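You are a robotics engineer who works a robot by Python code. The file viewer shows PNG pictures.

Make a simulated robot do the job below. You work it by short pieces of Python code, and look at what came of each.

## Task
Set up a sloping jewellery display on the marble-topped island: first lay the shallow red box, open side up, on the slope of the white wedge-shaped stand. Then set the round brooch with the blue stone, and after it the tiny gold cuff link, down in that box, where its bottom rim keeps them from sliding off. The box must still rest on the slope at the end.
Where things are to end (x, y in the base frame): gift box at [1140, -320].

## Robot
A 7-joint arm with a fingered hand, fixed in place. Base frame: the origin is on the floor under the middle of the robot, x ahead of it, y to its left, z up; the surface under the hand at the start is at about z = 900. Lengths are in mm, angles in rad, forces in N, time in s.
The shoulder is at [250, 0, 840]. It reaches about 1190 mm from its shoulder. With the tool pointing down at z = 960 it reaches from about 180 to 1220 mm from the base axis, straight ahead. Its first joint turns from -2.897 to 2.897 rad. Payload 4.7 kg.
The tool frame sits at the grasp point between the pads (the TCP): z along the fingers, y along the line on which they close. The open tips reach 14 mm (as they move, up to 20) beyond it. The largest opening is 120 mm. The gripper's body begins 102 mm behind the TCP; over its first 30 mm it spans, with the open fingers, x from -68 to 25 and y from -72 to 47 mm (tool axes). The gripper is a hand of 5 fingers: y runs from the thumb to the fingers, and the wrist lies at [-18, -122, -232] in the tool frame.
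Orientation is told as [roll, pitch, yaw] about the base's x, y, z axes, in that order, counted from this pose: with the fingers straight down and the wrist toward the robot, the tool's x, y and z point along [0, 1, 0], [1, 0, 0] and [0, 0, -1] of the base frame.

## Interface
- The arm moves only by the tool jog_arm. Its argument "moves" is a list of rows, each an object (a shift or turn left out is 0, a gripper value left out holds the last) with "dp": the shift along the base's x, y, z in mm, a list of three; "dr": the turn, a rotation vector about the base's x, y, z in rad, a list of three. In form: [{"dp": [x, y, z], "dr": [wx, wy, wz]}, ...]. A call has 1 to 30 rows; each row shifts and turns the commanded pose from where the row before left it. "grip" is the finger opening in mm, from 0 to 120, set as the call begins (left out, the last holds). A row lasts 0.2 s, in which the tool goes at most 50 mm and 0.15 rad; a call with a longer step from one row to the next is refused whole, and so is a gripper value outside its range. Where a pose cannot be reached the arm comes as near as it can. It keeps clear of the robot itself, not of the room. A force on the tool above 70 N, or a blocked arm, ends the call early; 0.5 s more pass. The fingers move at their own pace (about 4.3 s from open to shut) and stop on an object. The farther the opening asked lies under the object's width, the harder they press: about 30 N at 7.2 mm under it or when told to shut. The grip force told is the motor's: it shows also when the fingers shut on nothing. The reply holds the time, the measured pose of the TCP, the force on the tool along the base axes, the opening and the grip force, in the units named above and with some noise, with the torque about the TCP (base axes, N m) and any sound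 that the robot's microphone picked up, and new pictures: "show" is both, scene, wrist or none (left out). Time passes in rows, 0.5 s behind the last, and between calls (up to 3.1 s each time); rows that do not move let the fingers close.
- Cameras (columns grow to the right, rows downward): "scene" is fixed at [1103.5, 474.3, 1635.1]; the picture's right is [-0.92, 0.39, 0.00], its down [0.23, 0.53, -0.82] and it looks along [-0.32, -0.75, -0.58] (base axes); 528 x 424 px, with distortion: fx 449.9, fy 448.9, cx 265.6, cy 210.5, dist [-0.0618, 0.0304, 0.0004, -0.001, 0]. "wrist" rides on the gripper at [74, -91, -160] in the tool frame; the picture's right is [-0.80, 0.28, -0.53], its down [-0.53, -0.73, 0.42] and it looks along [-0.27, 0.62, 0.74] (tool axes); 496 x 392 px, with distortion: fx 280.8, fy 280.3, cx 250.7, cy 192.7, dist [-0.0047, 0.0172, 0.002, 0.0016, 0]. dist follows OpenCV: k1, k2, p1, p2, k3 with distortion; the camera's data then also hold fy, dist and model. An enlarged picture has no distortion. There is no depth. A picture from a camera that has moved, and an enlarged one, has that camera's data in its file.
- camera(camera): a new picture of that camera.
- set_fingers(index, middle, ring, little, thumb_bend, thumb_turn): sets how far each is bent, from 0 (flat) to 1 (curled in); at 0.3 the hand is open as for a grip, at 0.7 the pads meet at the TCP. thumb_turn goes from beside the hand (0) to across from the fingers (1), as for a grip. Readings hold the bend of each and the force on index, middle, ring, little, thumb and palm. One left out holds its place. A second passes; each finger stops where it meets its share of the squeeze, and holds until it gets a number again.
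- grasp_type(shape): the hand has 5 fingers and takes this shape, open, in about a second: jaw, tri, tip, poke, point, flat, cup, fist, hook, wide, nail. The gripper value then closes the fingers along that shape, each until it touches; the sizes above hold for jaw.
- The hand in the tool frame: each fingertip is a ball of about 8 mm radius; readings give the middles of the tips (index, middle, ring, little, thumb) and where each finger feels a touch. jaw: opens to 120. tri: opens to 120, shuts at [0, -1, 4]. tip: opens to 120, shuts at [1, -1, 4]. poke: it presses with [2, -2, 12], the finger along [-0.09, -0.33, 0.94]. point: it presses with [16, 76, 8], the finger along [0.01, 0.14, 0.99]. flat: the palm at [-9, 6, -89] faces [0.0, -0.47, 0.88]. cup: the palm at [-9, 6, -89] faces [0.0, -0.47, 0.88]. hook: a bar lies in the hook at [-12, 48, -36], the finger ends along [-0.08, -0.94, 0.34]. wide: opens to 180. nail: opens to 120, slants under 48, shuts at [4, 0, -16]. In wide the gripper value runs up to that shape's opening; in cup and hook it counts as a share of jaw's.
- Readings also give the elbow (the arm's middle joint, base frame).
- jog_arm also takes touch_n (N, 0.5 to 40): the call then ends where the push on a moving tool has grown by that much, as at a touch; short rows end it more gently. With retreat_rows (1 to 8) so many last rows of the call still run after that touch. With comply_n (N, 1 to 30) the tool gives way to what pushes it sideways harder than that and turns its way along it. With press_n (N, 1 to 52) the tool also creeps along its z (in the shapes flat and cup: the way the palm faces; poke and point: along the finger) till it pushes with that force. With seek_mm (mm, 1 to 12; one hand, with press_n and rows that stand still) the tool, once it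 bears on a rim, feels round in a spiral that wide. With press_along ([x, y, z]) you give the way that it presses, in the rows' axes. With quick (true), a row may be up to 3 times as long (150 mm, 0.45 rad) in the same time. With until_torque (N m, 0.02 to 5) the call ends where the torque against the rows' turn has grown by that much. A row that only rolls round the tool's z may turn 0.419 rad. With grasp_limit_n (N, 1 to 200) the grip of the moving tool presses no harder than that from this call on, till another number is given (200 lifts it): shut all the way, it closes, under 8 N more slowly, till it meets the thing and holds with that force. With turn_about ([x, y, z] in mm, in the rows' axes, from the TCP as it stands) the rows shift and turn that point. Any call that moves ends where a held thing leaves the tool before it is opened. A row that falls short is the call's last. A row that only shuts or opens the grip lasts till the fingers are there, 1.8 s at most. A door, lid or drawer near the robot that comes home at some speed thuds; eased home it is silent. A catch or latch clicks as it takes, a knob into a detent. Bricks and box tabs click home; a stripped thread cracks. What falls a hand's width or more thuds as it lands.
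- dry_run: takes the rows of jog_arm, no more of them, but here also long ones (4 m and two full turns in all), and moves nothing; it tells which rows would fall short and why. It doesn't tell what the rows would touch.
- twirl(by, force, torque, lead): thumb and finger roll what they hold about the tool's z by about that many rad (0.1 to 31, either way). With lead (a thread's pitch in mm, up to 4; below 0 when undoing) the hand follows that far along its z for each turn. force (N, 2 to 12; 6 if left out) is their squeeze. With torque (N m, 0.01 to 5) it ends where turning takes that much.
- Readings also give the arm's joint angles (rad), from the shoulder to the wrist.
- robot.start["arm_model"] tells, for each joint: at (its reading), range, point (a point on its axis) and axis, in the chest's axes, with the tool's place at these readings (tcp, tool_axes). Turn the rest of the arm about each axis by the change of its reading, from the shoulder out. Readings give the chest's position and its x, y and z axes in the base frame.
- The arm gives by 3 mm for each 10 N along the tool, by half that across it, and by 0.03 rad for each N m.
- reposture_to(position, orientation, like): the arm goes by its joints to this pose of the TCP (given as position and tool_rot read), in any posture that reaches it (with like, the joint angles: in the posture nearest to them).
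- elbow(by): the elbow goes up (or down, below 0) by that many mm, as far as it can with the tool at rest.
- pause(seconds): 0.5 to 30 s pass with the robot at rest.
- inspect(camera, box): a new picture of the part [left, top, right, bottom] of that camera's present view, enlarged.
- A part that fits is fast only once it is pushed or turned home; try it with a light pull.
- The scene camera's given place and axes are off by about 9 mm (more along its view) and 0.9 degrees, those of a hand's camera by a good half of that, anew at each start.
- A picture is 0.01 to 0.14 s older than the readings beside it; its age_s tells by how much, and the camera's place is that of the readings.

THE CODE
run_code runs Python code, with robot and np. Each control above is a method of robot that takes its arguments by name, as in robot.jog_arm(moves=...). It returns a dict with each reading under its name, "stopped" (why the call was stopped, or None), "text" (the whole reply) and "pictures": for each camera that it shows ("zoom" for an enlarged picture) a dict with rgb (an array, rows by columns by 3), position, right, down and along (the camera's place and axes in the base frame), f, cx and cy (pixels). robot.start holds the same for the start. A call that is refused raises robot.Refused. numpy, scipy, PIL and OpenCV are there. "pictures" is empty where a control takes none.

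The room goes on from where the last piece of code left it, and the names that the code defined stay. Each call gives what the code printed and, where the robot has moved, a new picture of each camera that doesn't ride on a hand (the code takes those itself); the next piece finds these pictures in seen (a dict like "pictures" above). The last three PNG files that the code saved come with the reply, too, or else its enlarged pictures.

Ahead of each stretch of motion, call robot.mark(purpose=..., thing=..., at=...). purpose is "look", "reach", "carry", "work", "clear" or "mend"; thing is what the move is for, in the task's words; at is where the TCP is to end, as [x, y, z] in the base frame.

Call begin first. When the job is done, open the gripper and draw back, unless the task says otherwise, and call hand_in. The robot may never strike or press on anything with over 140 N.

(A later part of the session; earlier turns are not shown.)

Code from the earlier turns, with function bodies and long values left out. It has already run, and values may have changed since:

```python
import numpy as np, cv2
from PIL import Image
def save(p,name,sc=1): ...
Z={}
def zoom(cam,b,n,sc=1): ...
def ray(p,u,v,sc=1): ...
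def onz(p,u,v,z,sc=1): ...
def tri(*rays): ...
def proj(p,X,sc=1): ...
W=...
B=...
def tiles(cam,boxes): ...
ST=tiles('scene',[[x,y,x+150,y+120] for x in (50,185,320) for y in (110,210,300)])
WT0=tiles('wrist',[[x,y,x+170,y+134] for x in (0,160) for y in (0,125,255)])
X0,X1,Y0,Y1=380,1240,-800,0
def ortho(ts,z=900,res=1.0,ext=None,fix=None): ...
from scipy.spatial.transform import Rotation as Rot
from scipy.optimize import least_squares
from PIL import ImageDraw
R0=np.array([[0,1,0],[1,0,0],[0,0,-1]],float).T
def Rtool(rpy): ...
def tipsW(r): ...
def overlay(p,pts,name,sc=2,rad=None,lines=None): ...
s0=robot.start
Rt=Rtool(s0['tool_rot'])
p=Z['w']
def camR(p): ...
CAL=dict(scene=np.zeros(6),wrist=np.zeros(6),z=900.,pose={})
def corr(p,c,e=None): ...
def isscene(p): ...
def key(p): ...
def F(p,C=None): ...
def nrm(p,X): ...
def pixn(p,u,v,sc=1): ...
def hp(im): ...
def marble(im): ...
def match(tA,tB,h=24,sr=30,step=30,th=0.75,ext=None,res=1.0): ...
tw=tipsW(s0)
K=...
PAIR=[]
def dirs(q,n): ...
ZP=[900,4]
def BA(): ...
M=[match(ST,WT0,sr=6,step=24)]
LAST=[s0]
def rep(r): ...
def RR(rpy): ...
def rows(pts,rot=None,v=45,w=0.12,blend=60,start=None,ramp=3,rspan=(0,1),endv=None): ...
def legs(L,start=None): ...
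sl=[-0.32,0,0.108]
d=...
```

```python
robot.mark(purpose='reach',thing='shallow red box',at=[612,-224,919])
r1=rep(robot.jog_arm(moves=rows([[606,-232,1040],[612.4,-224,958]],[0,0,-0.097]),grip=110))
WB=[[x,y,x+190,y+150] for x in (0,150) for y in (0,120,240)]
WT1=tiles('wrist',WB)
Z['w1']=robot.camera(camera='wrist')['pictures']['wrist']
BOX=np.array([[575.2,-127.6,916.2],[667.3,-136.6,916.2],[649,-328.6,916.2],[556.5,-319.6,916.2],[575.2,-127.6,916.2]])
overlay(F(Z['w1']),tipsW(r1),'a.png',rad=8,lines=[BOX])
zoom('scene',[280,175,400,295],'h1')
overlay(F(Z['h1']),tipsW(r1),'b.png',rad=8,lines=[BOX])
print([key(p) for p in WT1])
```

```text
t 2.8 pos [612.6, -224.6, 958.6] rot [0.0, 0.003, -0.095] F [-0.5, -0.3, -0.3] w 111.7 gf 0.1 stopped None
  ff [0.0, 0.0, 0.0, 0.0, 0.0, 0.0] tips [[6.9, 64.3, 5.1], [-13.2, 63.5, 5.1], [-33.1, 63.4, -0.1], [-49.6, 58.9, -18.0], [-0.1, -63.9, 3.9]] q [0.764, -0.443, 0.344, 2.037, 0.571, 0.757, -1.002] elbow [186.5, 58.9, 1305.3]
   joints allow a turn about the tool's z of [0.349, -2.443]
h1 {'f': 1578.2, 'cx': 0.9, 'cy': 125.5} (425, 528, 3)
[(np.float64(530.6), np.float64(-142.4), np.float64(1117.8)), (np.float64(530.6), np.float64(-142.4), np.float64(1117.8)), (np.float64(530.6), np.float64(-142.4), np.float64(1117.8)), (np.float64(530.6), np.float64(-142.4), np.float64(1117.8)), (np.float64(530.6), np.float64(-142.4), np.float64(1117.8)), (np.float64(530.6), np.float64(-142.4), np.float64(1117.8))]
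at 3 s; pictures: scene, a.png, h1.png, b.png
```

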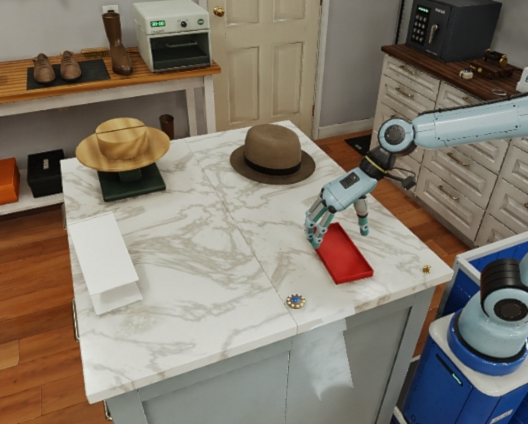

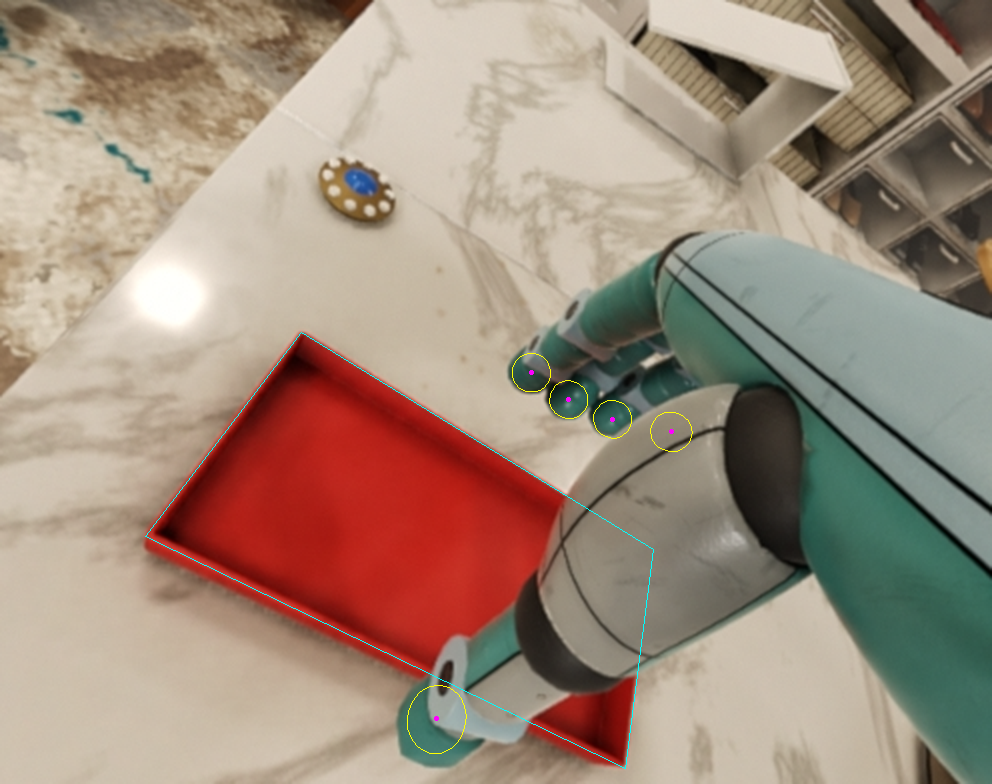

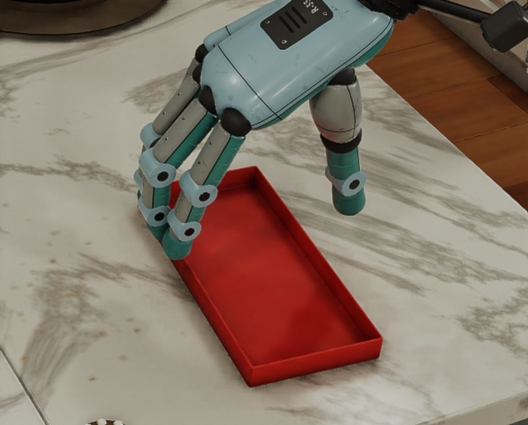

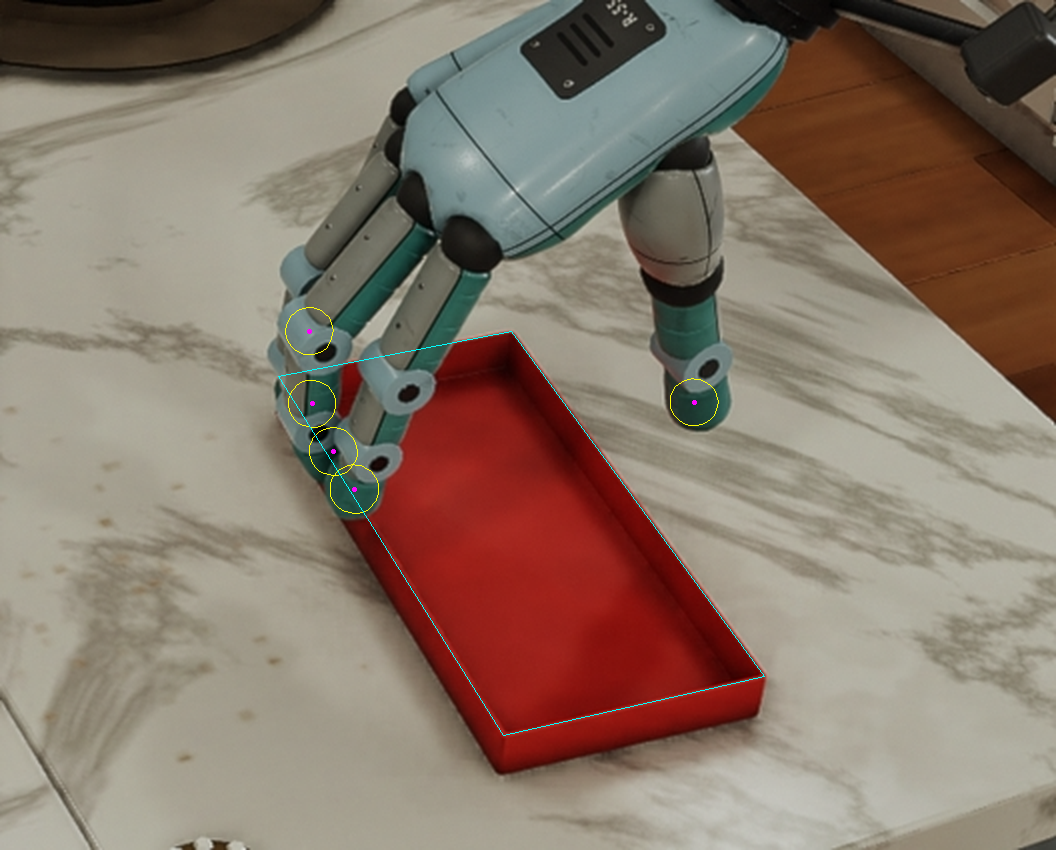

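```python
np.set_printoptions(precision=3,suppress=True)
K=K[:5]
M+= [match(ST,WT1,sr=8,step=20),match(WT0,WT1,sr=8,step=20)]
tw=tipsW(r1); K+=[(Z['h1'],pixn(Z['h1'],355,492,2),tw[0],1.5),(Z['h1'],pixn(Z['h1'],698,403,2),tw[4],2)]
BA()
np.set_printoptions(precision=1,suppress=True)
def meas():
    for k,(a,b) in W.items(): print(k,tri(ray(F(Z['wedge']),*a,2),ray(F(Z['wwedge']),*b,2)))
    for k,(a,b) in B.items(): print(k,tri(ray(F(Z['box']),*a,1),ray(F(Z['wbox']),*b,2)))
    print('stone top',tri(ray(F(Z['br']),526,360,2),ray(F(Z['wbr']),513,313,2)))
    print('disc top',tri(ray(F(Z['br']),523,432,2),ray(F(Z['wbr']),494,388,2)))
    print('cuff',[onz(F(Z['cl']),u,v,CAL['z'],2) for u,v in((413,517),(595,549))])
meas()
```

```text
match 184 med 0.08025986583058398 max 2.5810730083869657
match 68 med 0.15932880386179704 max 3.563109644523138
match 73 med 0.12251988140752701 max 7.160577707636747
K [-0.266  0.201]
K [-1.359  0.694]
K [-0.365  0.094]
K [-0.574  0.264]
K [-0.575 -0.396]
K [ 0.248 -1.379]
K [-1.428 -0.752]
pair -1.07
pair -1.07
pair -0.32
pair 0.36
pair -0.83
scene [-7.469  2.064 11.879 -0.009  0.01  -0.006] wrist [ 1.746 -0.203 -0.967  0.007 -0.01   0.006] z 898.092305731401
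sd [2.469 0.973 2.73  0.001 0.002 0.001 0.772 0.981 1.076 0.002 0.002 0.002
 0.941]
top near +y (array([1079.5, -256.1,  961.8]), [0.6, 0.6])
top far +y (array([1177.7, -245.8,  963. ]), [0.6, 0.6])
lip near (array([1097.9, -434.6, 1022.6]), [0.2, 0.2])
lip far (array([1196.2, -423.6, 1023.3]), [0.1, 0.1])
base near +y top (array([1079.6, -257.2,  902. ]), [0.5, 0.5])
rim -x+y (array([ 575.5, -127.1,  915.3]), [0.0, 0.0])
rim +x+y (array([ 667.9, -136.3,  916.1]), [0.1, 0.1])
rim +x-y (array([ 649. , -329.1,  915.5]), [0.1, 0.1])
rim -x-y (array([ 556.1, -319.8,  915.3]), [0.4, 0.4])
stone top (array([ 776. , -123.9,  910. ]), [0.1, 0.1])
disc top (array([ 775.9, -123.6,  901.6]), [0.1, 0.1])
cuff [array([458.7, -90.7, 898.1]), array([446.1, -81. , 898.1])]
at 3 s; pictures: none, as the robot has not moved
```

```python
robot.mark(purpose='reach',thing='shallow red box',at=[612.5,-223,915.5])
r=rep(robot.jog_arm(moves=rows([[612.6,-223,915.5]],[0,0,-0.098],v=10,ramp=1),touch_n=5,grip=106))
if r['stopped'] is None:
    r2=rep(robot.jog_arm(moves=[{}]*5,grip=0,grasp_limit_n=9))
    print(r2['text'])
zoom('scene',[280,185,400,295],'h2',2)
Z['w2']=robot.camera(camera='wrist')['pictures']['wrist']
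overlay(F(Z['w2']),tipsW(LAST[0]),'a.png',rad=8,lines=[BOX])
```

```text
t 5.1 pos [611.8, -221.7, 916.0] rot [0.0, 0.003, -0.095] F [0.4, -0.4, 0.1] w 104.9 gf 0.1 stopped None
  ff [0.0, 0.0, 0.0, 0.1, 0.1, 0.0] tips [[7.4, 61.1, 5.1], [-12.6, 61.5, 4.9], [-32.4, 61.6, 0.2], [-51.3, 62.8, -18.2], [0.6, -62.8, 2.8]] q [0.759, -0.449, 0.405, 2.084, 0.635, 0.672, -1.084] elbow [193.8, 51.3, 1305.9]
   joints allow a turn about the tool's z of [0.349, -2.443]
t 7.0 pos [611.8, -221.8, 916.0] rot [0.0, 0.003, -0.095] F [-0.6, 0.6, -0.5] w 89.2 gf 9.3 stopped None
  ff [4.3, 2.0, 2.0, 0.0, 8.1, 0.0] tips [[7.2, 54.0, 5.9], [-13.2, 54.0, 5.1], [-32.7, 53.6, 0.1], [-50.6, 50.6, -15.9], [0.0, -53.1, 3.9]] q [0.759, -0.449, 0.405, 2.084, 0.635, 0.672, -1.086] elbow [193.8, 51.3, 1305.9]
   mean force [-0.06, 0.08, 0.15]
   touch [[7.3, 47.3, 4.8], [-13.3, 47.4, 4.2], [-33.1, 47.3, -0.1], None, [0.0, -45.6, 4.8]]
   joints allow a turn about the tool's z of [0.349, -2.443]
time_s: 7.0
position: [611.8, -221.8, 916.0]
tool_rot: [0.0, 0.003, -0.095]
ft_force: [-0.6, 0.6, -0.5]
mean force: [-0.06, 0.08, 0.15]
ft_torque: [-0.02, 0.0, 0.01]
grip_width: 89.2
gripper_force: 9.3
shape: jaw
bend: [0.4, 0.4, 0.4, 0.44, 0.41, 0.99]
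finger forces: [4.3, 2.0, 2.0, 0.0, 8.1, 0.0]
fingertips: [[7.2, 54.0, 5.9], [-13.2, 54.0, 5.1], [-32.7, 53.6, 0.1], [-50.6, 50.6, -15.9], [0.0, -53.1, 3.9]]
touch: [[7.3, 47.3, 4.8], [-13.3, 47.4, 4.2], [-33.1, 47.3, -0.1], -, [0.0, -45.6, 4.8]]
joint angles: [0.759, -0.449, 0.405, 2.084, 0.635, 0.672, -1.086]
elbow: [193.8, 51.3, 1305.9]
joints allow a turn about the tool's z of: [0.349, -2.443]
chest position: [251.1, -0.4, 839.3]
chest axes: [[1.0, 0.0, -0.0001], [0.0, 1.0, 0.0], [0.0001, 0.0, 1.0]]
h2 {'f': 1721.2, 'cx': -22.9, 'cy': 98.4} (425, 528, 3)
at 7 s; pictures: scene, h2.png, a.png
```

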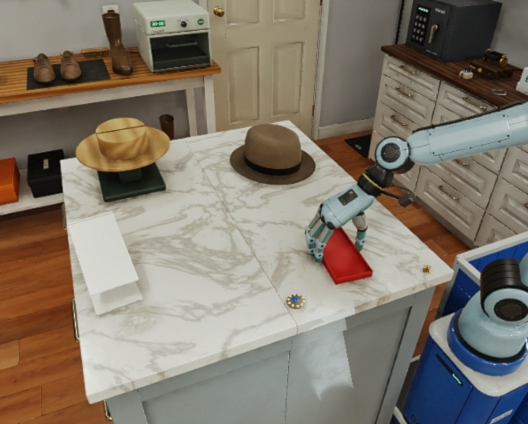

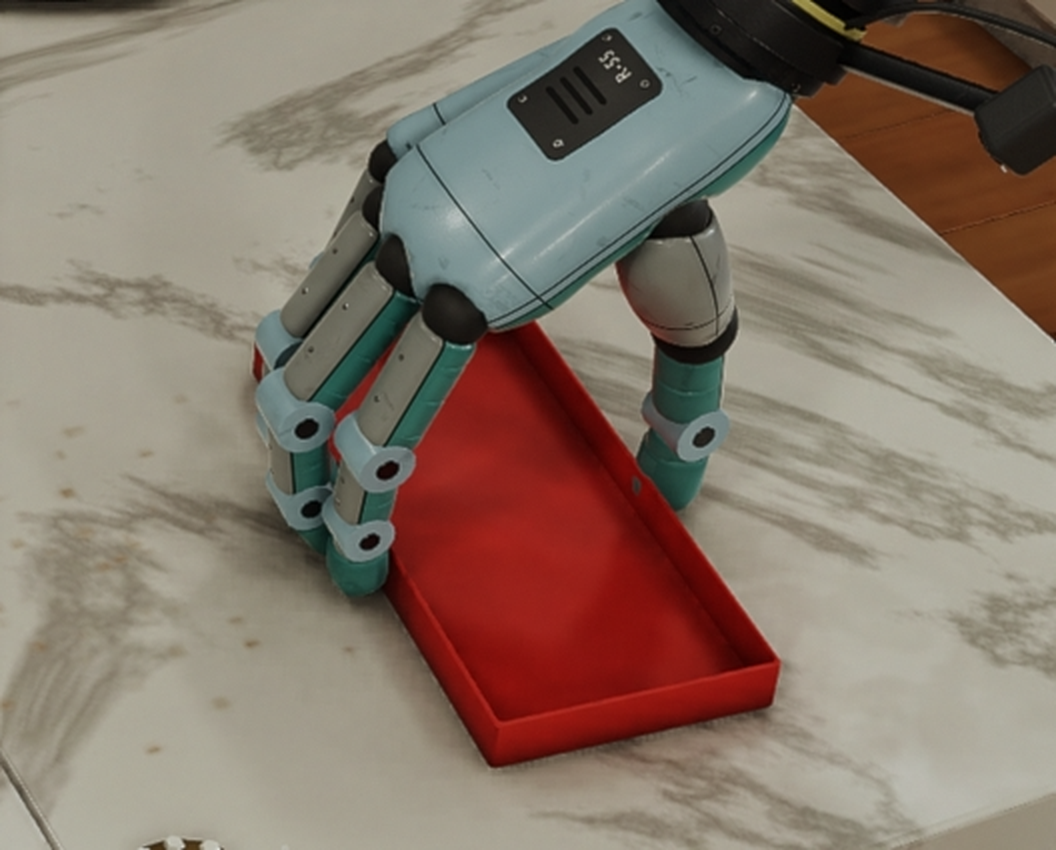

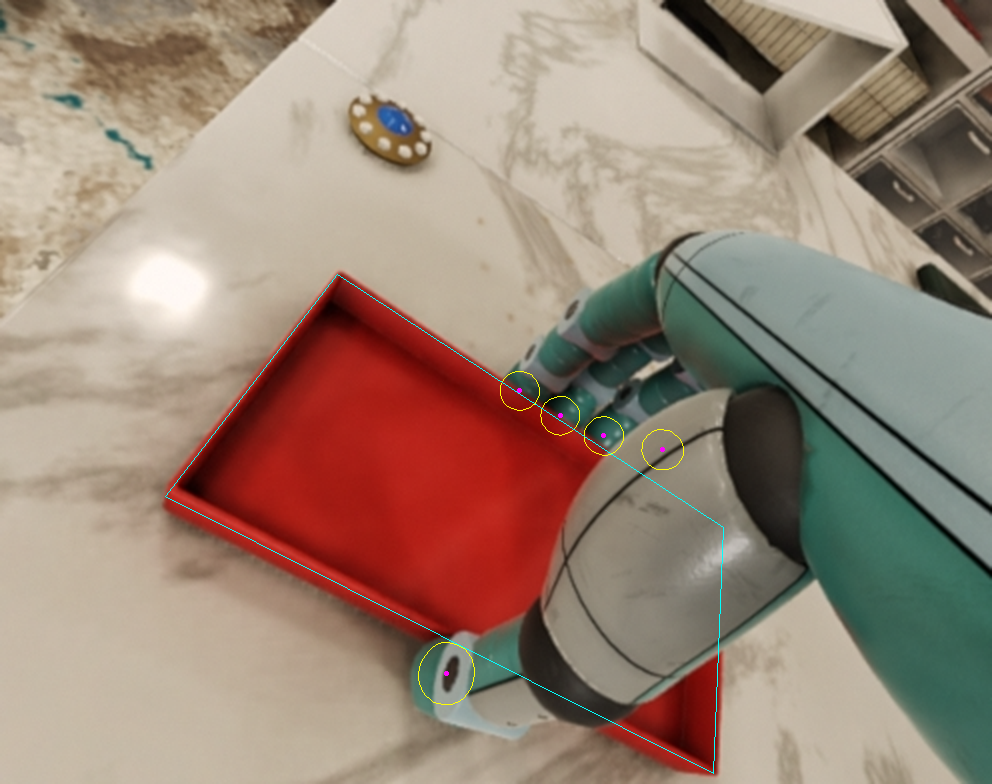

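```python
def T2(a,b): return tri(ray(F(Z['wedge']),*a,2),ray(F(Z['wwedge']),*b,2))[0]
def slopeframe():
    global SO,SRPY,SR,SLP
    a=T2(*W['top near +y']);b=T2(*W['top far +y']);c=T2((549,92),(777,447));d=T2((231,180),(804,296))
    SO=(a+b)/2; u=SO-(c+d)/2; L=np.linalg.norm(u); u/=L
    SRPY=[float(np.arcsin(u[2])),0,float(np.arctan2(-u[0],u[1]))]; SR=Rtool(SRPY); SLP=np.array([a,b,d,c,a])
    print(SO,SRPY,L)
slopeframe()
# slope frame: x down the slope, y across, z into the plate
def S(x,y,z): return SO+SR@np.array([x,y,z],float)
place=S(-73.5,-0.85,-17.5); pre=S(-73.5,-0.85,-17.5-28); print(place,pre)
robot.mark(purpose='carry',thing='shallow red box',at=[float(x) for x in place])
mv=rows([[613,-222,1020],[1040,-292,1068],pre],SRPY,v=42,blend=70,rspan=(0.08,0.75),ramp=4); print(len(mv))
r3=rep(robot.jog_arm(moves=mv))
def boxW(r,c=(-6.5,0.85),z=0.5):
    return np.array(r['position'])+np.array([[c[0]+sx*96.7,c[1]+sy*46.4,z] for sx,sy in((1,-1),(1,1),(-1,1),(-1,-1),(1,-1))])@Rtool(r['tool_rot']).T
WT3=tiles('wrist',WB)
Z['w3']=robot.camera(camera='wrist')['pictures']['wrist']
zoom('scene',[30,170,190,320],'h3')
overlay(F(Z['w3']),None,'a.png',lines=[boxW(r3),SLP])
overlay(F(Z['h3']),tipsW(r3),'b.png',rad=8,lines=[boxW(r3),SLP])
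```

```text
[1128.6 -250.9  962.4] [-0.3204063512842539, 0, 0.10514639288919111] 184.95263008349536
[1134.5 -314.9 1002.2] [1133.6 -306.1 1028.7]
19
t 11.3 pos [1131.6, -303.5, 1028.9] rot [-0.318, -0.002, 0.102] F [0.1, 0.0, -0.1] w 89.2 gf 9.4 stopped None
  ff [4.2, 2.0, 2.1, 0.0, 8.2, 0.0] tips [[7.2, 54.0, 5.9], [-13.2, 54.0, 5.1], [-32.7, 53.6, 0.1], [-50.6, 50.6, -15.9], [0.0, -53.1, 3.9]] q [0.335, 0.784, 0.005, 0.644, 0.037, 0.993, -0.553] elbow [604.8, -121.0, 1152.0]
   touch [[7.3, 48.0, 5.6], [-13.3, 46.9, 5.1], [-32.6, 46.5, -0.1], None, [-0.1, -45.7, 2.9]]
   joints allow a turn about the tool's z of [1.396, -0.175]
h3 {'f': 1251.5, 'cx': 702.2, 'cy': 114.8} (425, 528, 3)
at 11 s; pictures: scene, h3.png, a.png, b.png
```

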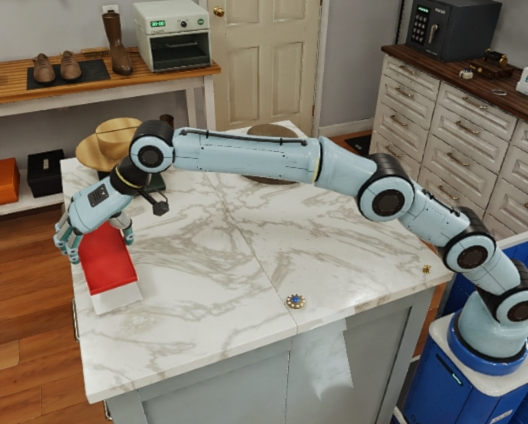

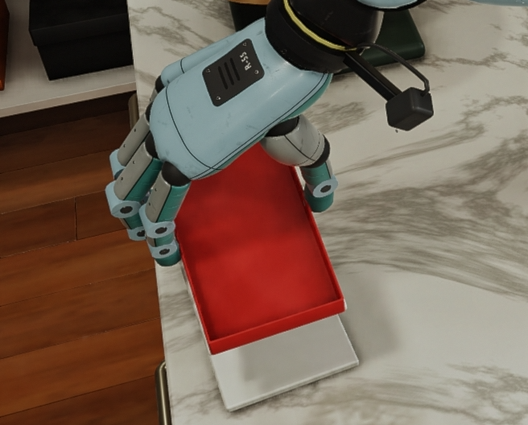

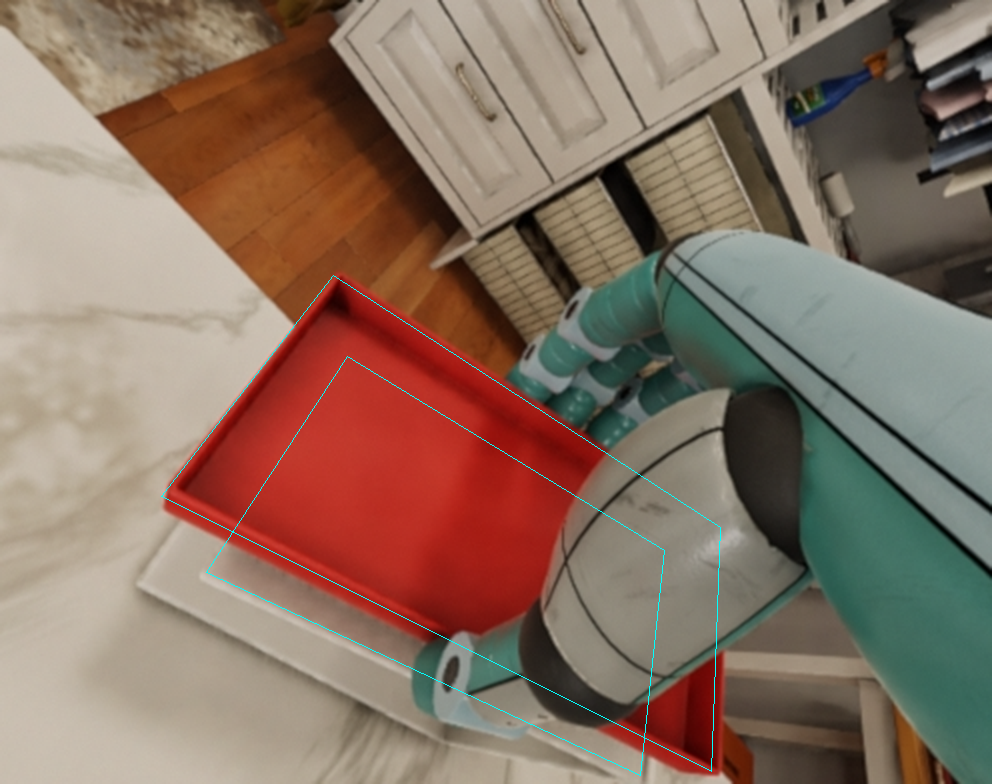

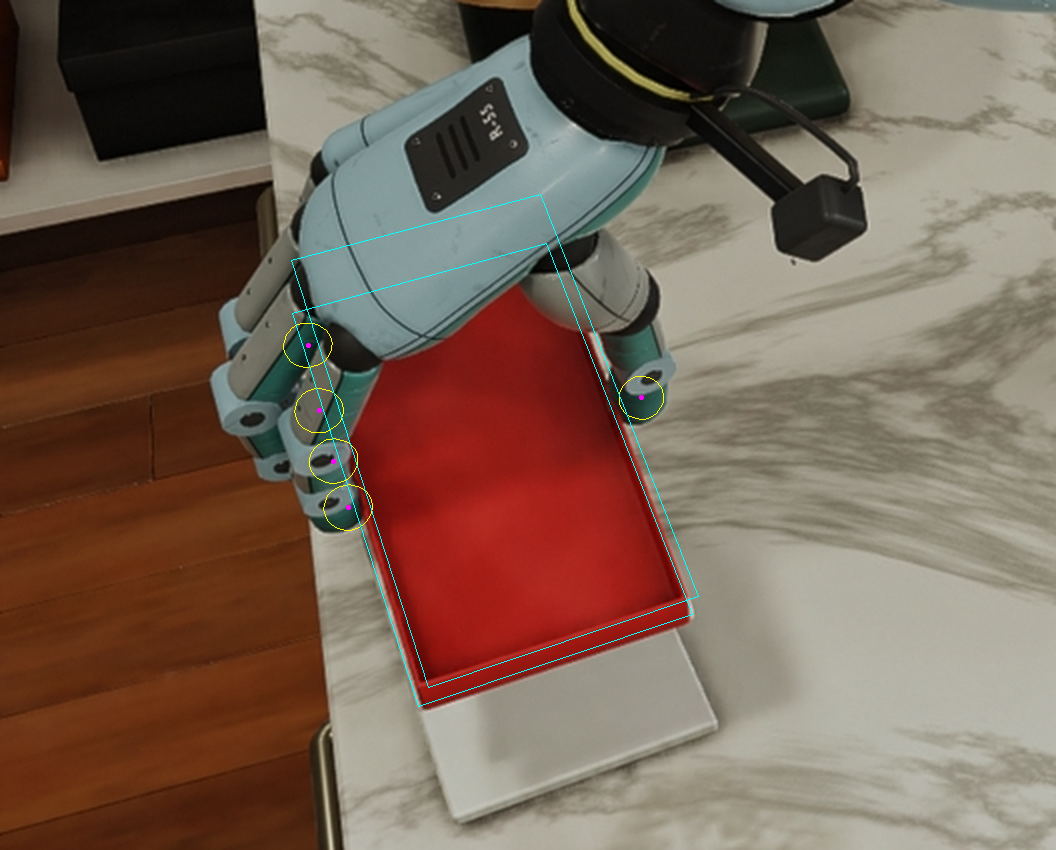

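```python
np.set_printoptions(precision=3,suppress=True)
M+= [match(ST,WT3,h=18,sr=10,step=12,th=0.7),match(WT0,WT3,h=18,sr=10,step=14,th=0.7)]
tw=tipsW(r3); bw=boxW(r3)
K+=[(Z['h3'],pixn(Z['h3'],337,508,2),tw[0],1.5),(Z['h3'],pixn(Z['h3'],638,400,2),tw[4],2),(Z['h3'],pixn(Z['h3'],688,596,2),bw[0],1.2),(Z['h3'],pixn(Z['h3'],419,685,2),bw[1],1.2)]
BA()
np.set_printoptions(precision=1,suppress=True)
meas(); slopeframe(); print(CAL['pose'])
overlay(F(Z['w3']),None,'a.png',lines=[boxW(r3),SLP])
overlay(F(Z['h3']),tipsW(r3),'b.png',rad=8,lines=[boxW(r3),SLP])
print((boxW(r3)-SO)@SR)
```

```text
match 184 med 0.08616652417768478 max 2.5506466887501347
match 68 med 0.16140917847786795 max 3.551761377295634
match 73 med 0.12624259848070096 max 7.184125441056466
match 14 med 0.7889459901352041 max 3.6705465996742532
match 5 med 0.5989726684622383 max 1.4123084167165416
K [-0.608 -0.26 ]
K [-1.17   0.297]
K [-0.06  -0.295]
K [-0.237 -0.063]
K [-0.193 -0.668]
K [-0.746 -0.987]
K [-1.92  -0.268]
K [ 1.344 -0.452]
K [-1.03  -1.043]
K [1.117 0.261]
K [0.263 0.98 ]
pair -1.1
pair -1.1
pair -0.35
pair 0.34
pair -0.83
scene [-4.377  2.432 14.918 -0.009  0.008 -0.008] wrist [ 1.838  0.633 -0.758  0.008 -0.012  0.005] z 898.4051796641278
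sd [1.252 0.781 1.272 0.001 0.001 0.001 0.647 0.784 0.907 0.001 0.001 0.001
 0.758]
top near +y (array([1077.3, -255.1,  961.9]), [0.6, 0.6])
top far +y (array([1175.2, -244.6,  963.1]), [0.6, 0.6])
lip near (array([1096.1, -433. , 1022.5]), [0.2, 0.2])
lip far (array([1194. , -421.9, 1023.2]), [0.1, 0.1])
base near +y top (array([1077.4, -256.2,  902.2]), [0.5, 0.5])
rim -x+y (array([ 574.4, -127.6,  915.6]), [0.0, 0.0])
rim +x+y (array([ 666.6, -136.5,  916.4]), [0.1, 0.1])
rim +x-y (array([ 648.1, -328.9,  915.8]), [0.1, 0.1])
rim -x-y (array([ 555.5, -319.8,  915.5]), [0.4, 0.4])
stone top (array([ 774.4, -123.9,  910.2]), [0.1, 0.1])
disc top (array([ 774.3, -123.7,  901.9]), [0.1, 0.1])
cuff [array([457.9, -91.6, 898.4]), array([445.4, -81.9, 898.4])]
[1126.2 -249.8  962.5] [-0.3202768972481868, 0, 0.10739045927909582] 184.45402430553688
{(np.float64(382.4), np.float64(-314.2), np.float64(1350.8)): array([ 0.8, -0.1, -0.9,  0. , -0. , -0. ]), (np.float64(530.6), np.float64(-142.4), np.float64(1117.8)): array([-0.7,  0.1,  0.8, -0. ,  0. ,  0. ]), (np.float64(1030.1), np.float64(-194.8), np.float64(1157.3)): array([-0.1, -0. ,  0. , -0. ,  0. ,  0. ])}
[[  18.3  -45.4  -45.7]
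 [  17.8   47.4  -45.8]
 [-175.6   46.2  -45.3]
 [-175.1  -46.6  -45.3]
 [  18.3  -45.4  -45.7]]
at 11 s; pictures: a.png, b.png
```

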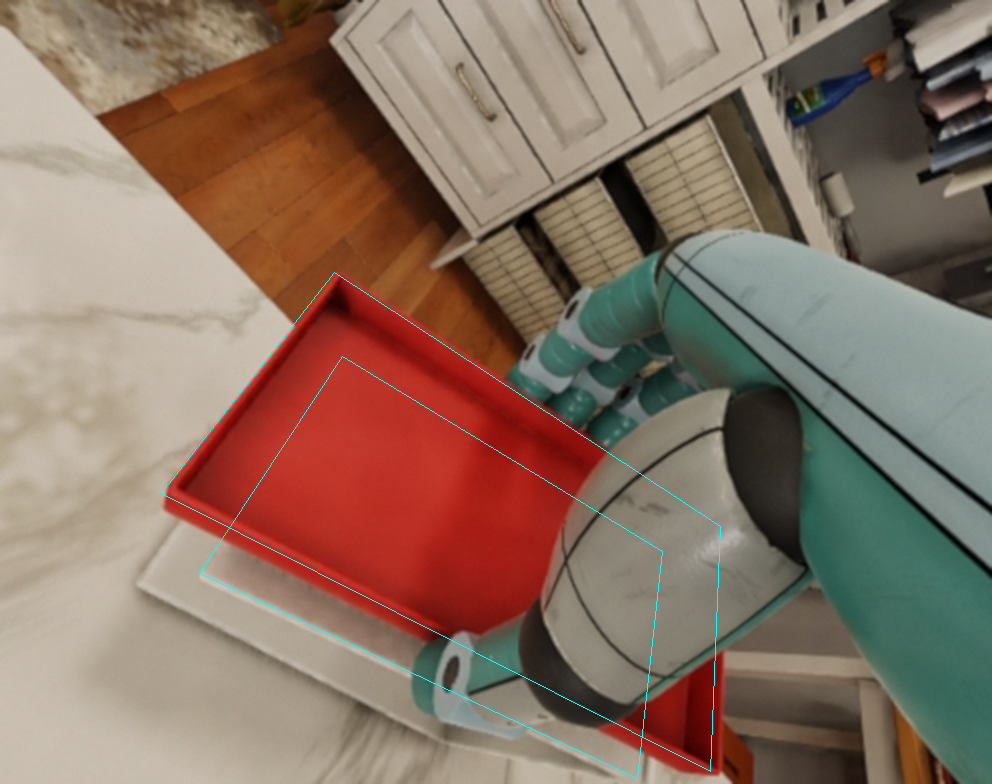

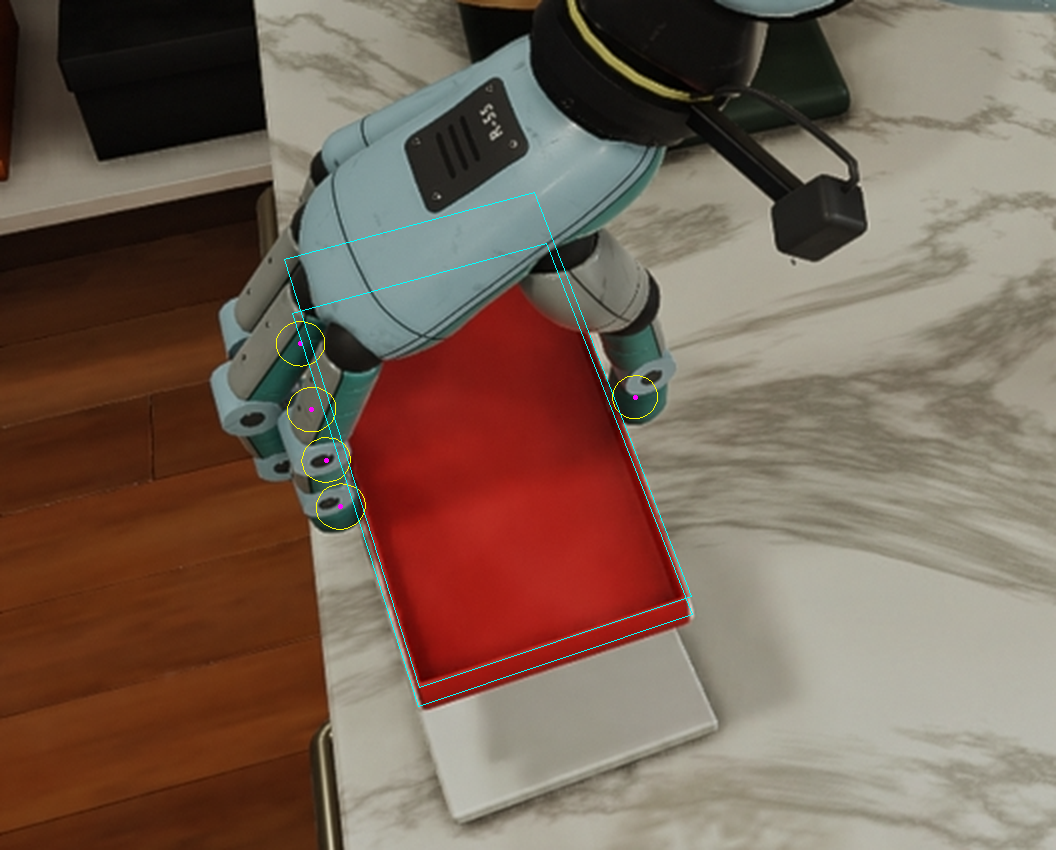

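```python
n=SR[:,2]
robot.mark(purpose='carry',thing='shallow red box',at=[float(x) for x in S(-73,0,-17.5)])
steps=[4,5,5,4,3,2,1.5]+[1]*9
mv=[dict(dp=[float(x) for x in n*s+(SR[:,0]*-0.3 if i<4 else 0)],dr=[0,0,0.001 if i<4 else 0]) for i,s in enumerate(steps)]
r4=rep(robot.jog_arm(moves=mv,touch_n=2.0))
print(r4['ft_torque'],(boxW(r4)-SO)@SR)
Z['w4']=robot.camera(camera='wrist')['pictures']['wrist']
zoom('scene',[40,190,180,320],'h4',2)
zoom('wrist',[65,220,225,345],'w4z',2)
overlay(F(Z['w4']),None,'a.png',lines=[boxW(r4),SLP])
```

```text
t 14.3 pos [1134.8, -315.3, 1003.2] rot [-0.318, -0.004, 0.102] F [-0.2, 0.2, 0.8] w 88.5 gf 8.6 stopped stopped in row 13: the force on the tool changed by as much as was asked; the commanded pose now lies on the row's line, as far along as the tool got
  ff [4.4, 2.0, 1.8, 0.0, 8.0, 0.0] tips [[7.2, 54.0, 5.9], [-13.2, 54.0, 5.1], [-31.7, 54.3, 0.6], [-50.6, 50.6, -15.9], [0.2, -52.9, 3.2]] q [0.346, 0.77, 0.037, 0.686, 0.045, 0.935, -0.569] elbow [604.5, -128.9, 1152.6]
   touch [[6.5, 47.0, 5.4], [-13.2, 46.4, 4.8], [-31.9, 47.7, 1.0], None, [0.4, -46.2, 3.0]]
   joints allow a turn about the tool's z of [1.571, -0.349]
   stopped in row 13 the force on the tool changed by as much as was asked; the commanded pose now lies on the row's line, as far along as the tool got
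[0.01, 0.05, 0.0] [[  15.   -43.5  -17.5]
 [  14.4   49.3  -17.7]
 [-179.    48.1  -17.2]
 [-178.4  -44.7  -17. ]
 [  15.   -43.5  -17.5]]
h4 {'f': 1445.2, 'cx': 769.4, 'cy': 67.0} (425, 528, 3)
w4z {'f': 869.0, 'cx': 575.4, 'cy': -83.3} (388, 496, 3)
at 14 s; pictures: scene, h4.png, w4z.png, a.png
```

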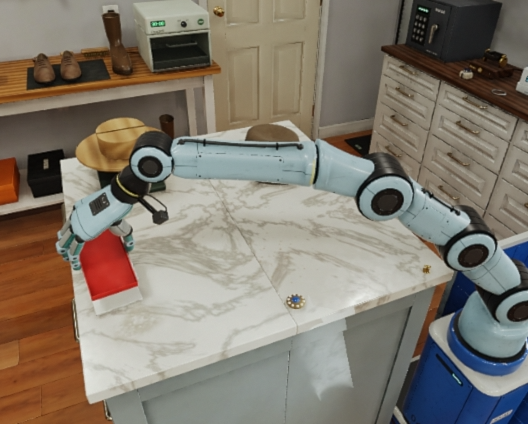

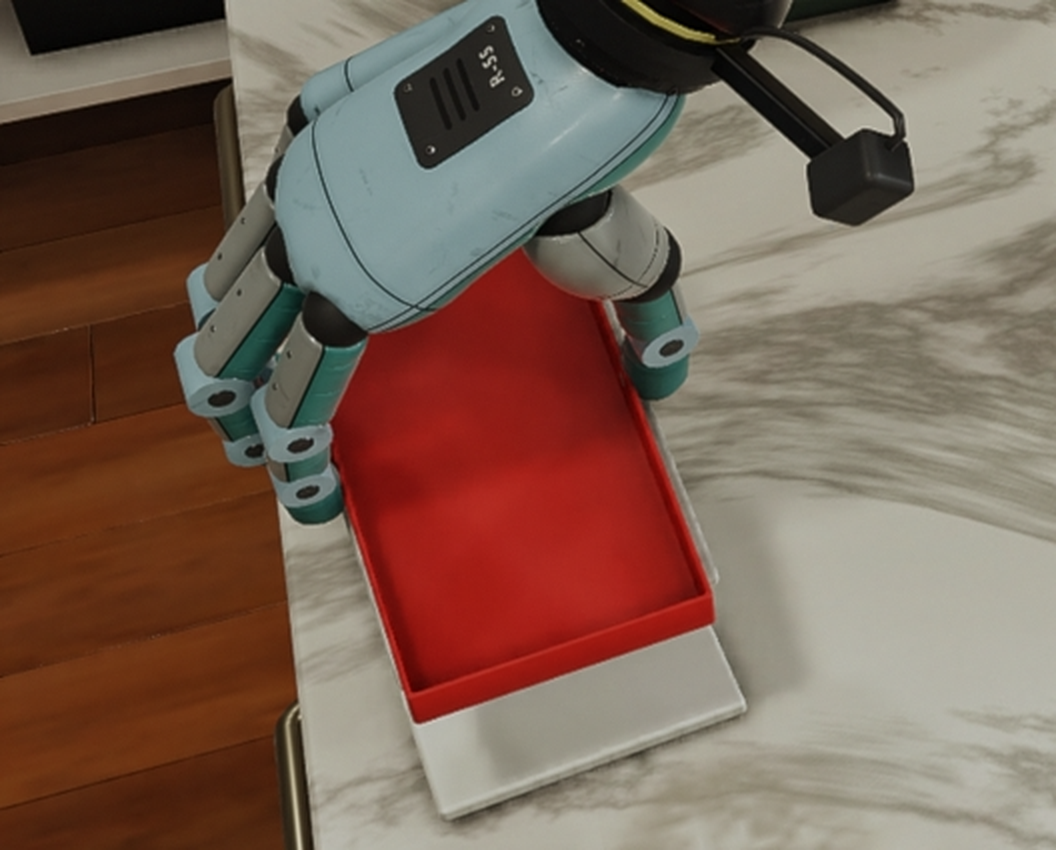

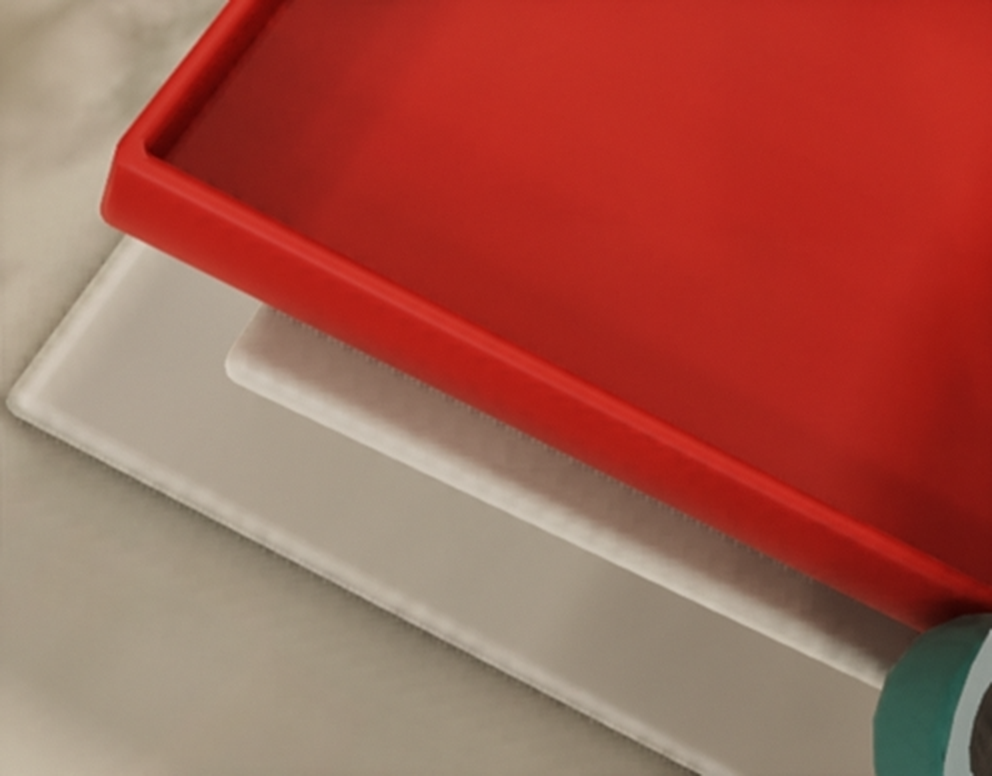

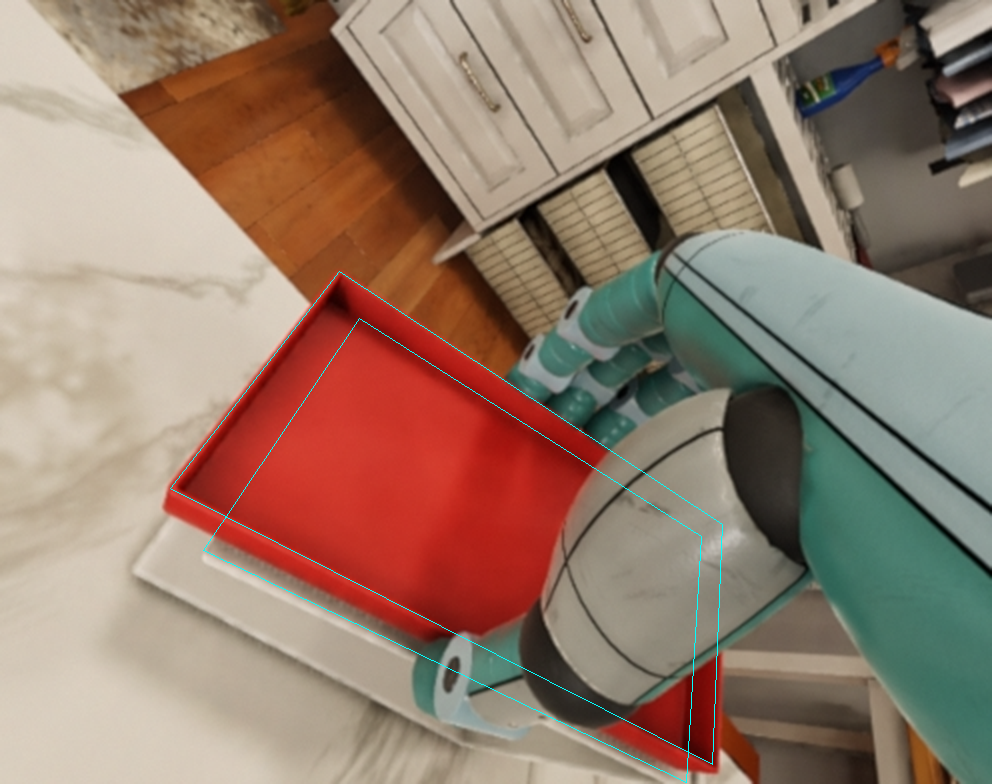

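```python
robot.mark(purpose='clear',thing='shallow red box',at=[float(x) for x in r4['position']])
r5=rep(robot.jog_arm(moves=[{}],grip=106,show='wrist'))
Z['w5']=r5['pictures']['wrist']
zoom('scene',[40,190,180,320],'h5',2)
zoom('wrist',[65,220,225,345],'w5z',2)
overlay(F(Z['w5']),None,'a.png',lines=[boxW(r4),SLP])
```

```text
t 15.7 pos [1134.9, -315.4, 1002.9] rot [-0.318, -0.004, 0.102] F [0.4, 0.4, -0.6] w 105.8 gf 0.1 stopped None
  ff [0.0, 0.1, 0.1, 0.1, 0.0, 0.0] tips [[7.5, 60.7, 5.1], [-13.6, 62.1, 5.0], [-32.9, 62.6, 1.4], [-51.6, 62.0, -18.5], [0.2, -62.8, 2.1]] q [0.346, 0.77, 0.038, 0.686, 0.047, 0.934, -0.571] elbow [604.5, -128.9, 1152.6]
   mean force [0.11, 0.15, 0.38]
   joints allow a turn about the tool's z of [1.571, -0.349]
h5 {'f': 1445.2, 'cx': 769.4, 'cy': 67.0} (425, 528, 3)
w5z {'f': 869.0, 'cx': 575.4, 'cy': -83.3} (388, 496, 3)
at 16 s; pictures: scene, h5.png, w5z.png, a.png
```

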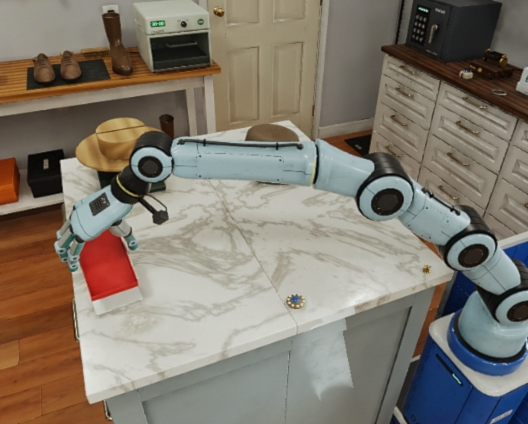

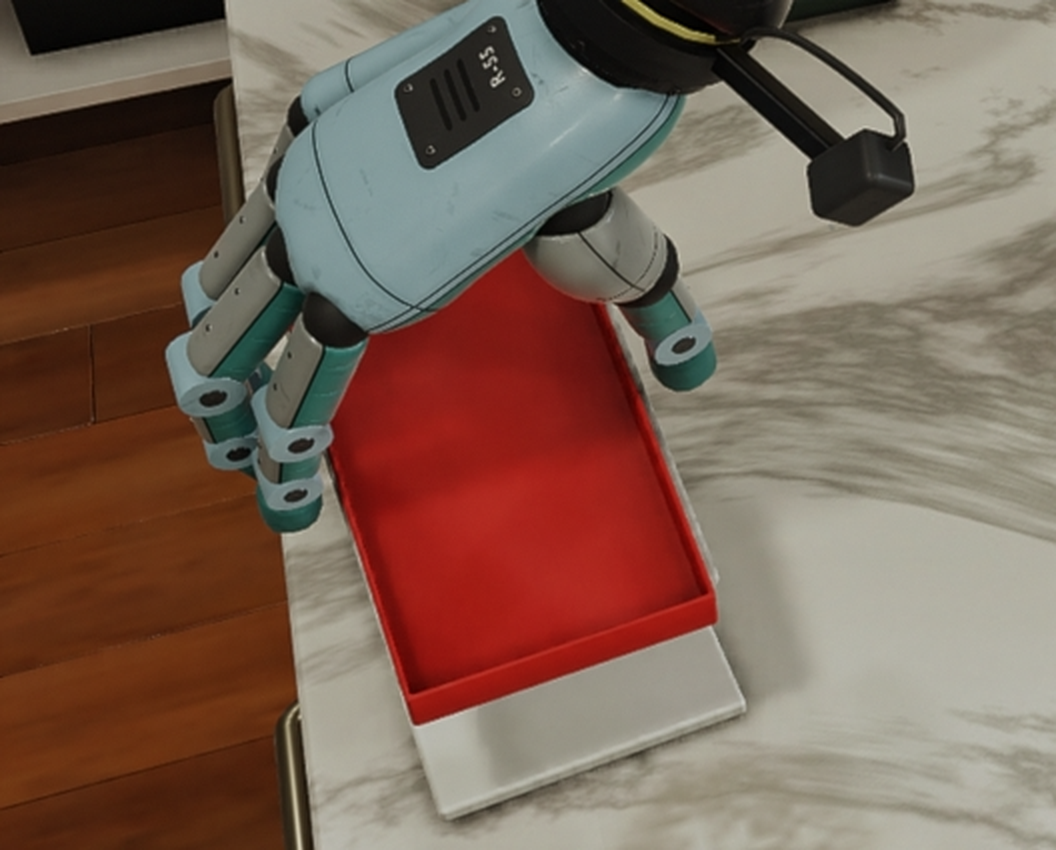

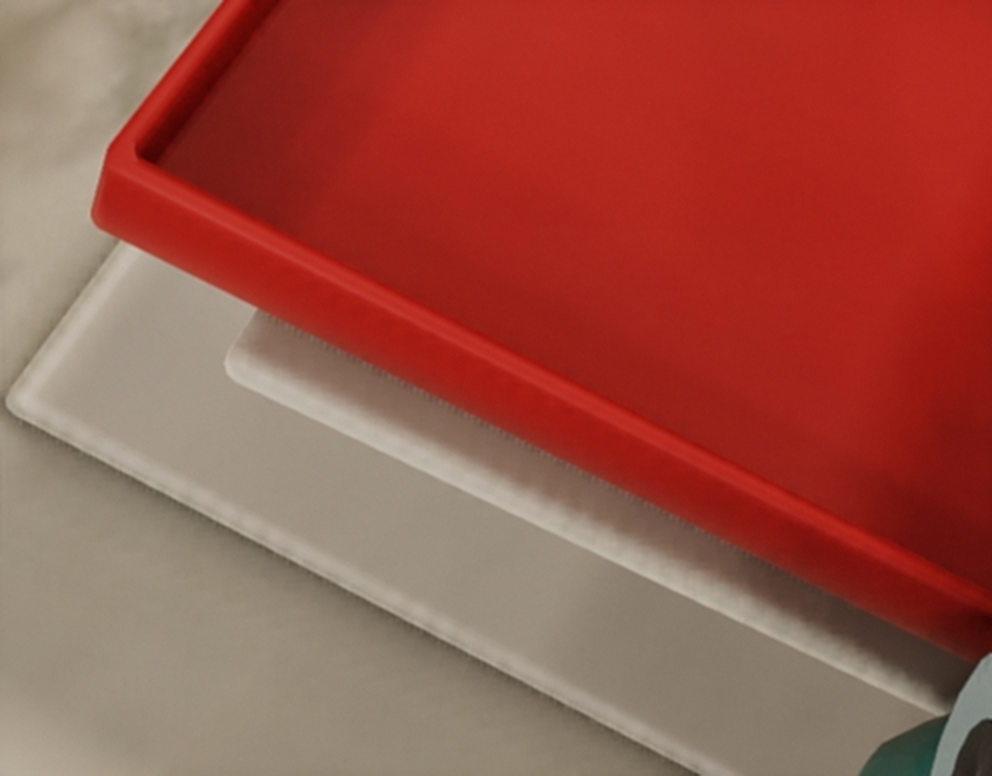

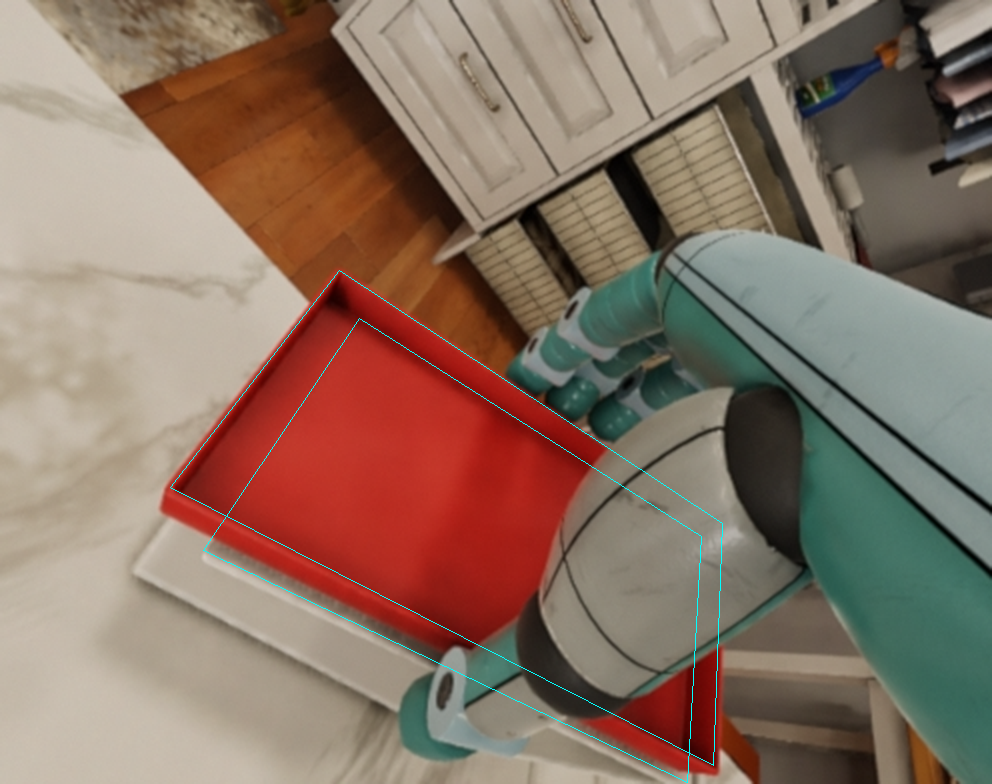

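```python
zt=CAL['z']
pb=F(Z['br']); pw=F(Z['wbr'])
def circ(P):
    A=np.c_[2*P[:,:2],np.ones(len(P))]; s=np.linalg.lstsq(A,(P[:,:2]**2).sum(1),rcond=None)[0]; return s[:2],np.sqrt(s[2]+s[0]**2+s[1]**2)
ea=[(266,420),(295,318),(420,250),(545,240),(700,295),(779,440),(750,540),(660,605),(545,624),(440,612),(330,548)]
eb=[(193,320),(225,228),(400,173),(550,200),(680,268),(795,440),(770,535),(690,585),(580,604),(440,578),(300,500),(215,395)]
for z in (901,902,903):
    print(z,circ(np.array([onz(pb,*e,z,2) for e in ea])),circ(np.array([onz(pw,*e,z,2) for e in eb])))
print('seam',[onz(pb,*e,zt,2) for e in((0,120),(0,175),(440,845),(408,848))])
pc=F(Z['cl'])
print('plate top',[onz(pc,*e,zt+3,2) for e in((415,497),(599,529),(598,415),(419,383))])
for h in(16,18,20): print(h,'bar top',[onz(pc,*e,zt+h,2) for e in((450,338),(628,368),(630,347),(458,317))])
up=np.array(r5['position'])-SR[:,2]*50
for yw in(-0.75,0.8):
  d=robot.dry_run(moves=legs([(up,SRPY),([774,-124,950],[0,0,yw]),([774,-124,900],[0,0,yw]),([774,-124,950],[0,0,yw]),(S(-12,0,-50),SRPY),(S(-12,0,0),SRPY),(S(-12,0,-50),SRPY),([447,-93,960],[0,0,-0.66 if yw<0 else 0.91]),([447,-93,890],[0,0,-0.66 if yw<0 else 0.91]),(S(-12,0,-50),SRPY)]))
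  print(d['text'])
```

```text
901 (array([ 773.6, -124.8]), np.float64(21.296757264853223)) (array([ 775.7, -123.5]), np.float64(21.07176118864977))
902 (array([ 774.1, -124. ]), np.float64(21.2673214401631)) (array([ 774.8, -123.9]), np.float64(21.02495617699554))
903 (array([ 774.5, -123.2]), np.float64(21.237885615453845)) (array([ 773.9, -124.4]), np.float64(20.978151165288246))
seam [array([ 798. , -175.1,  898.4]), array([ 800.6, -169.3,  898.4]), array([798.1, -89.7, 898.4]), array([800.6, -90.4, 898.4])]
plate top [array([458.7, -91.3, 901.4]), array([446. , -81.6, 901.4]), array([436.1, -93.6, 901.4]), array([ 448.5, -103.3,  901.4])]
16 bar top [array([453.8, -96.8, 914.4]), array([441.5, -87.5, 914.4]), array([439.5, -89.7, 914.4]), array([451.3, -98.8, 914.4])]
18 bar top [array([455.6, -95.3, 916.4]), array([443.4, -86. , 916.4]), array([441.4, -88.1, 916.4]), array([453.1, -97.2, 916.4])]
20 bar top [array([457.5, -93.7, 918.4]), array([445.2, -84.4, 918.4]), array([443.2, -86.5, 918.4]), array([455. , -95.7, 918.4])]
every row is in reach
fingertips at the last pose, as now bent (base frame): [[1186.0, -233.0, 1007.0], [1189.0, -252.0, 1013.0], [1191.0, -269.0, 1024.0], [1192.0, -280.0, 1048.0], [1063.0, -253.0, 1011.0]]
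every row is in reach
fingertips at the last pose, as now bent (base frame): [[1186.0, -233.0, 1007.0], [1189.0, -252.0, 1013.0], [1191.0, -269.0, 1024.0], [1192.0, -280.0, 1048.0], [1063.0, -253.0, 1011.0]]
at 16 s; pictures: scene
```

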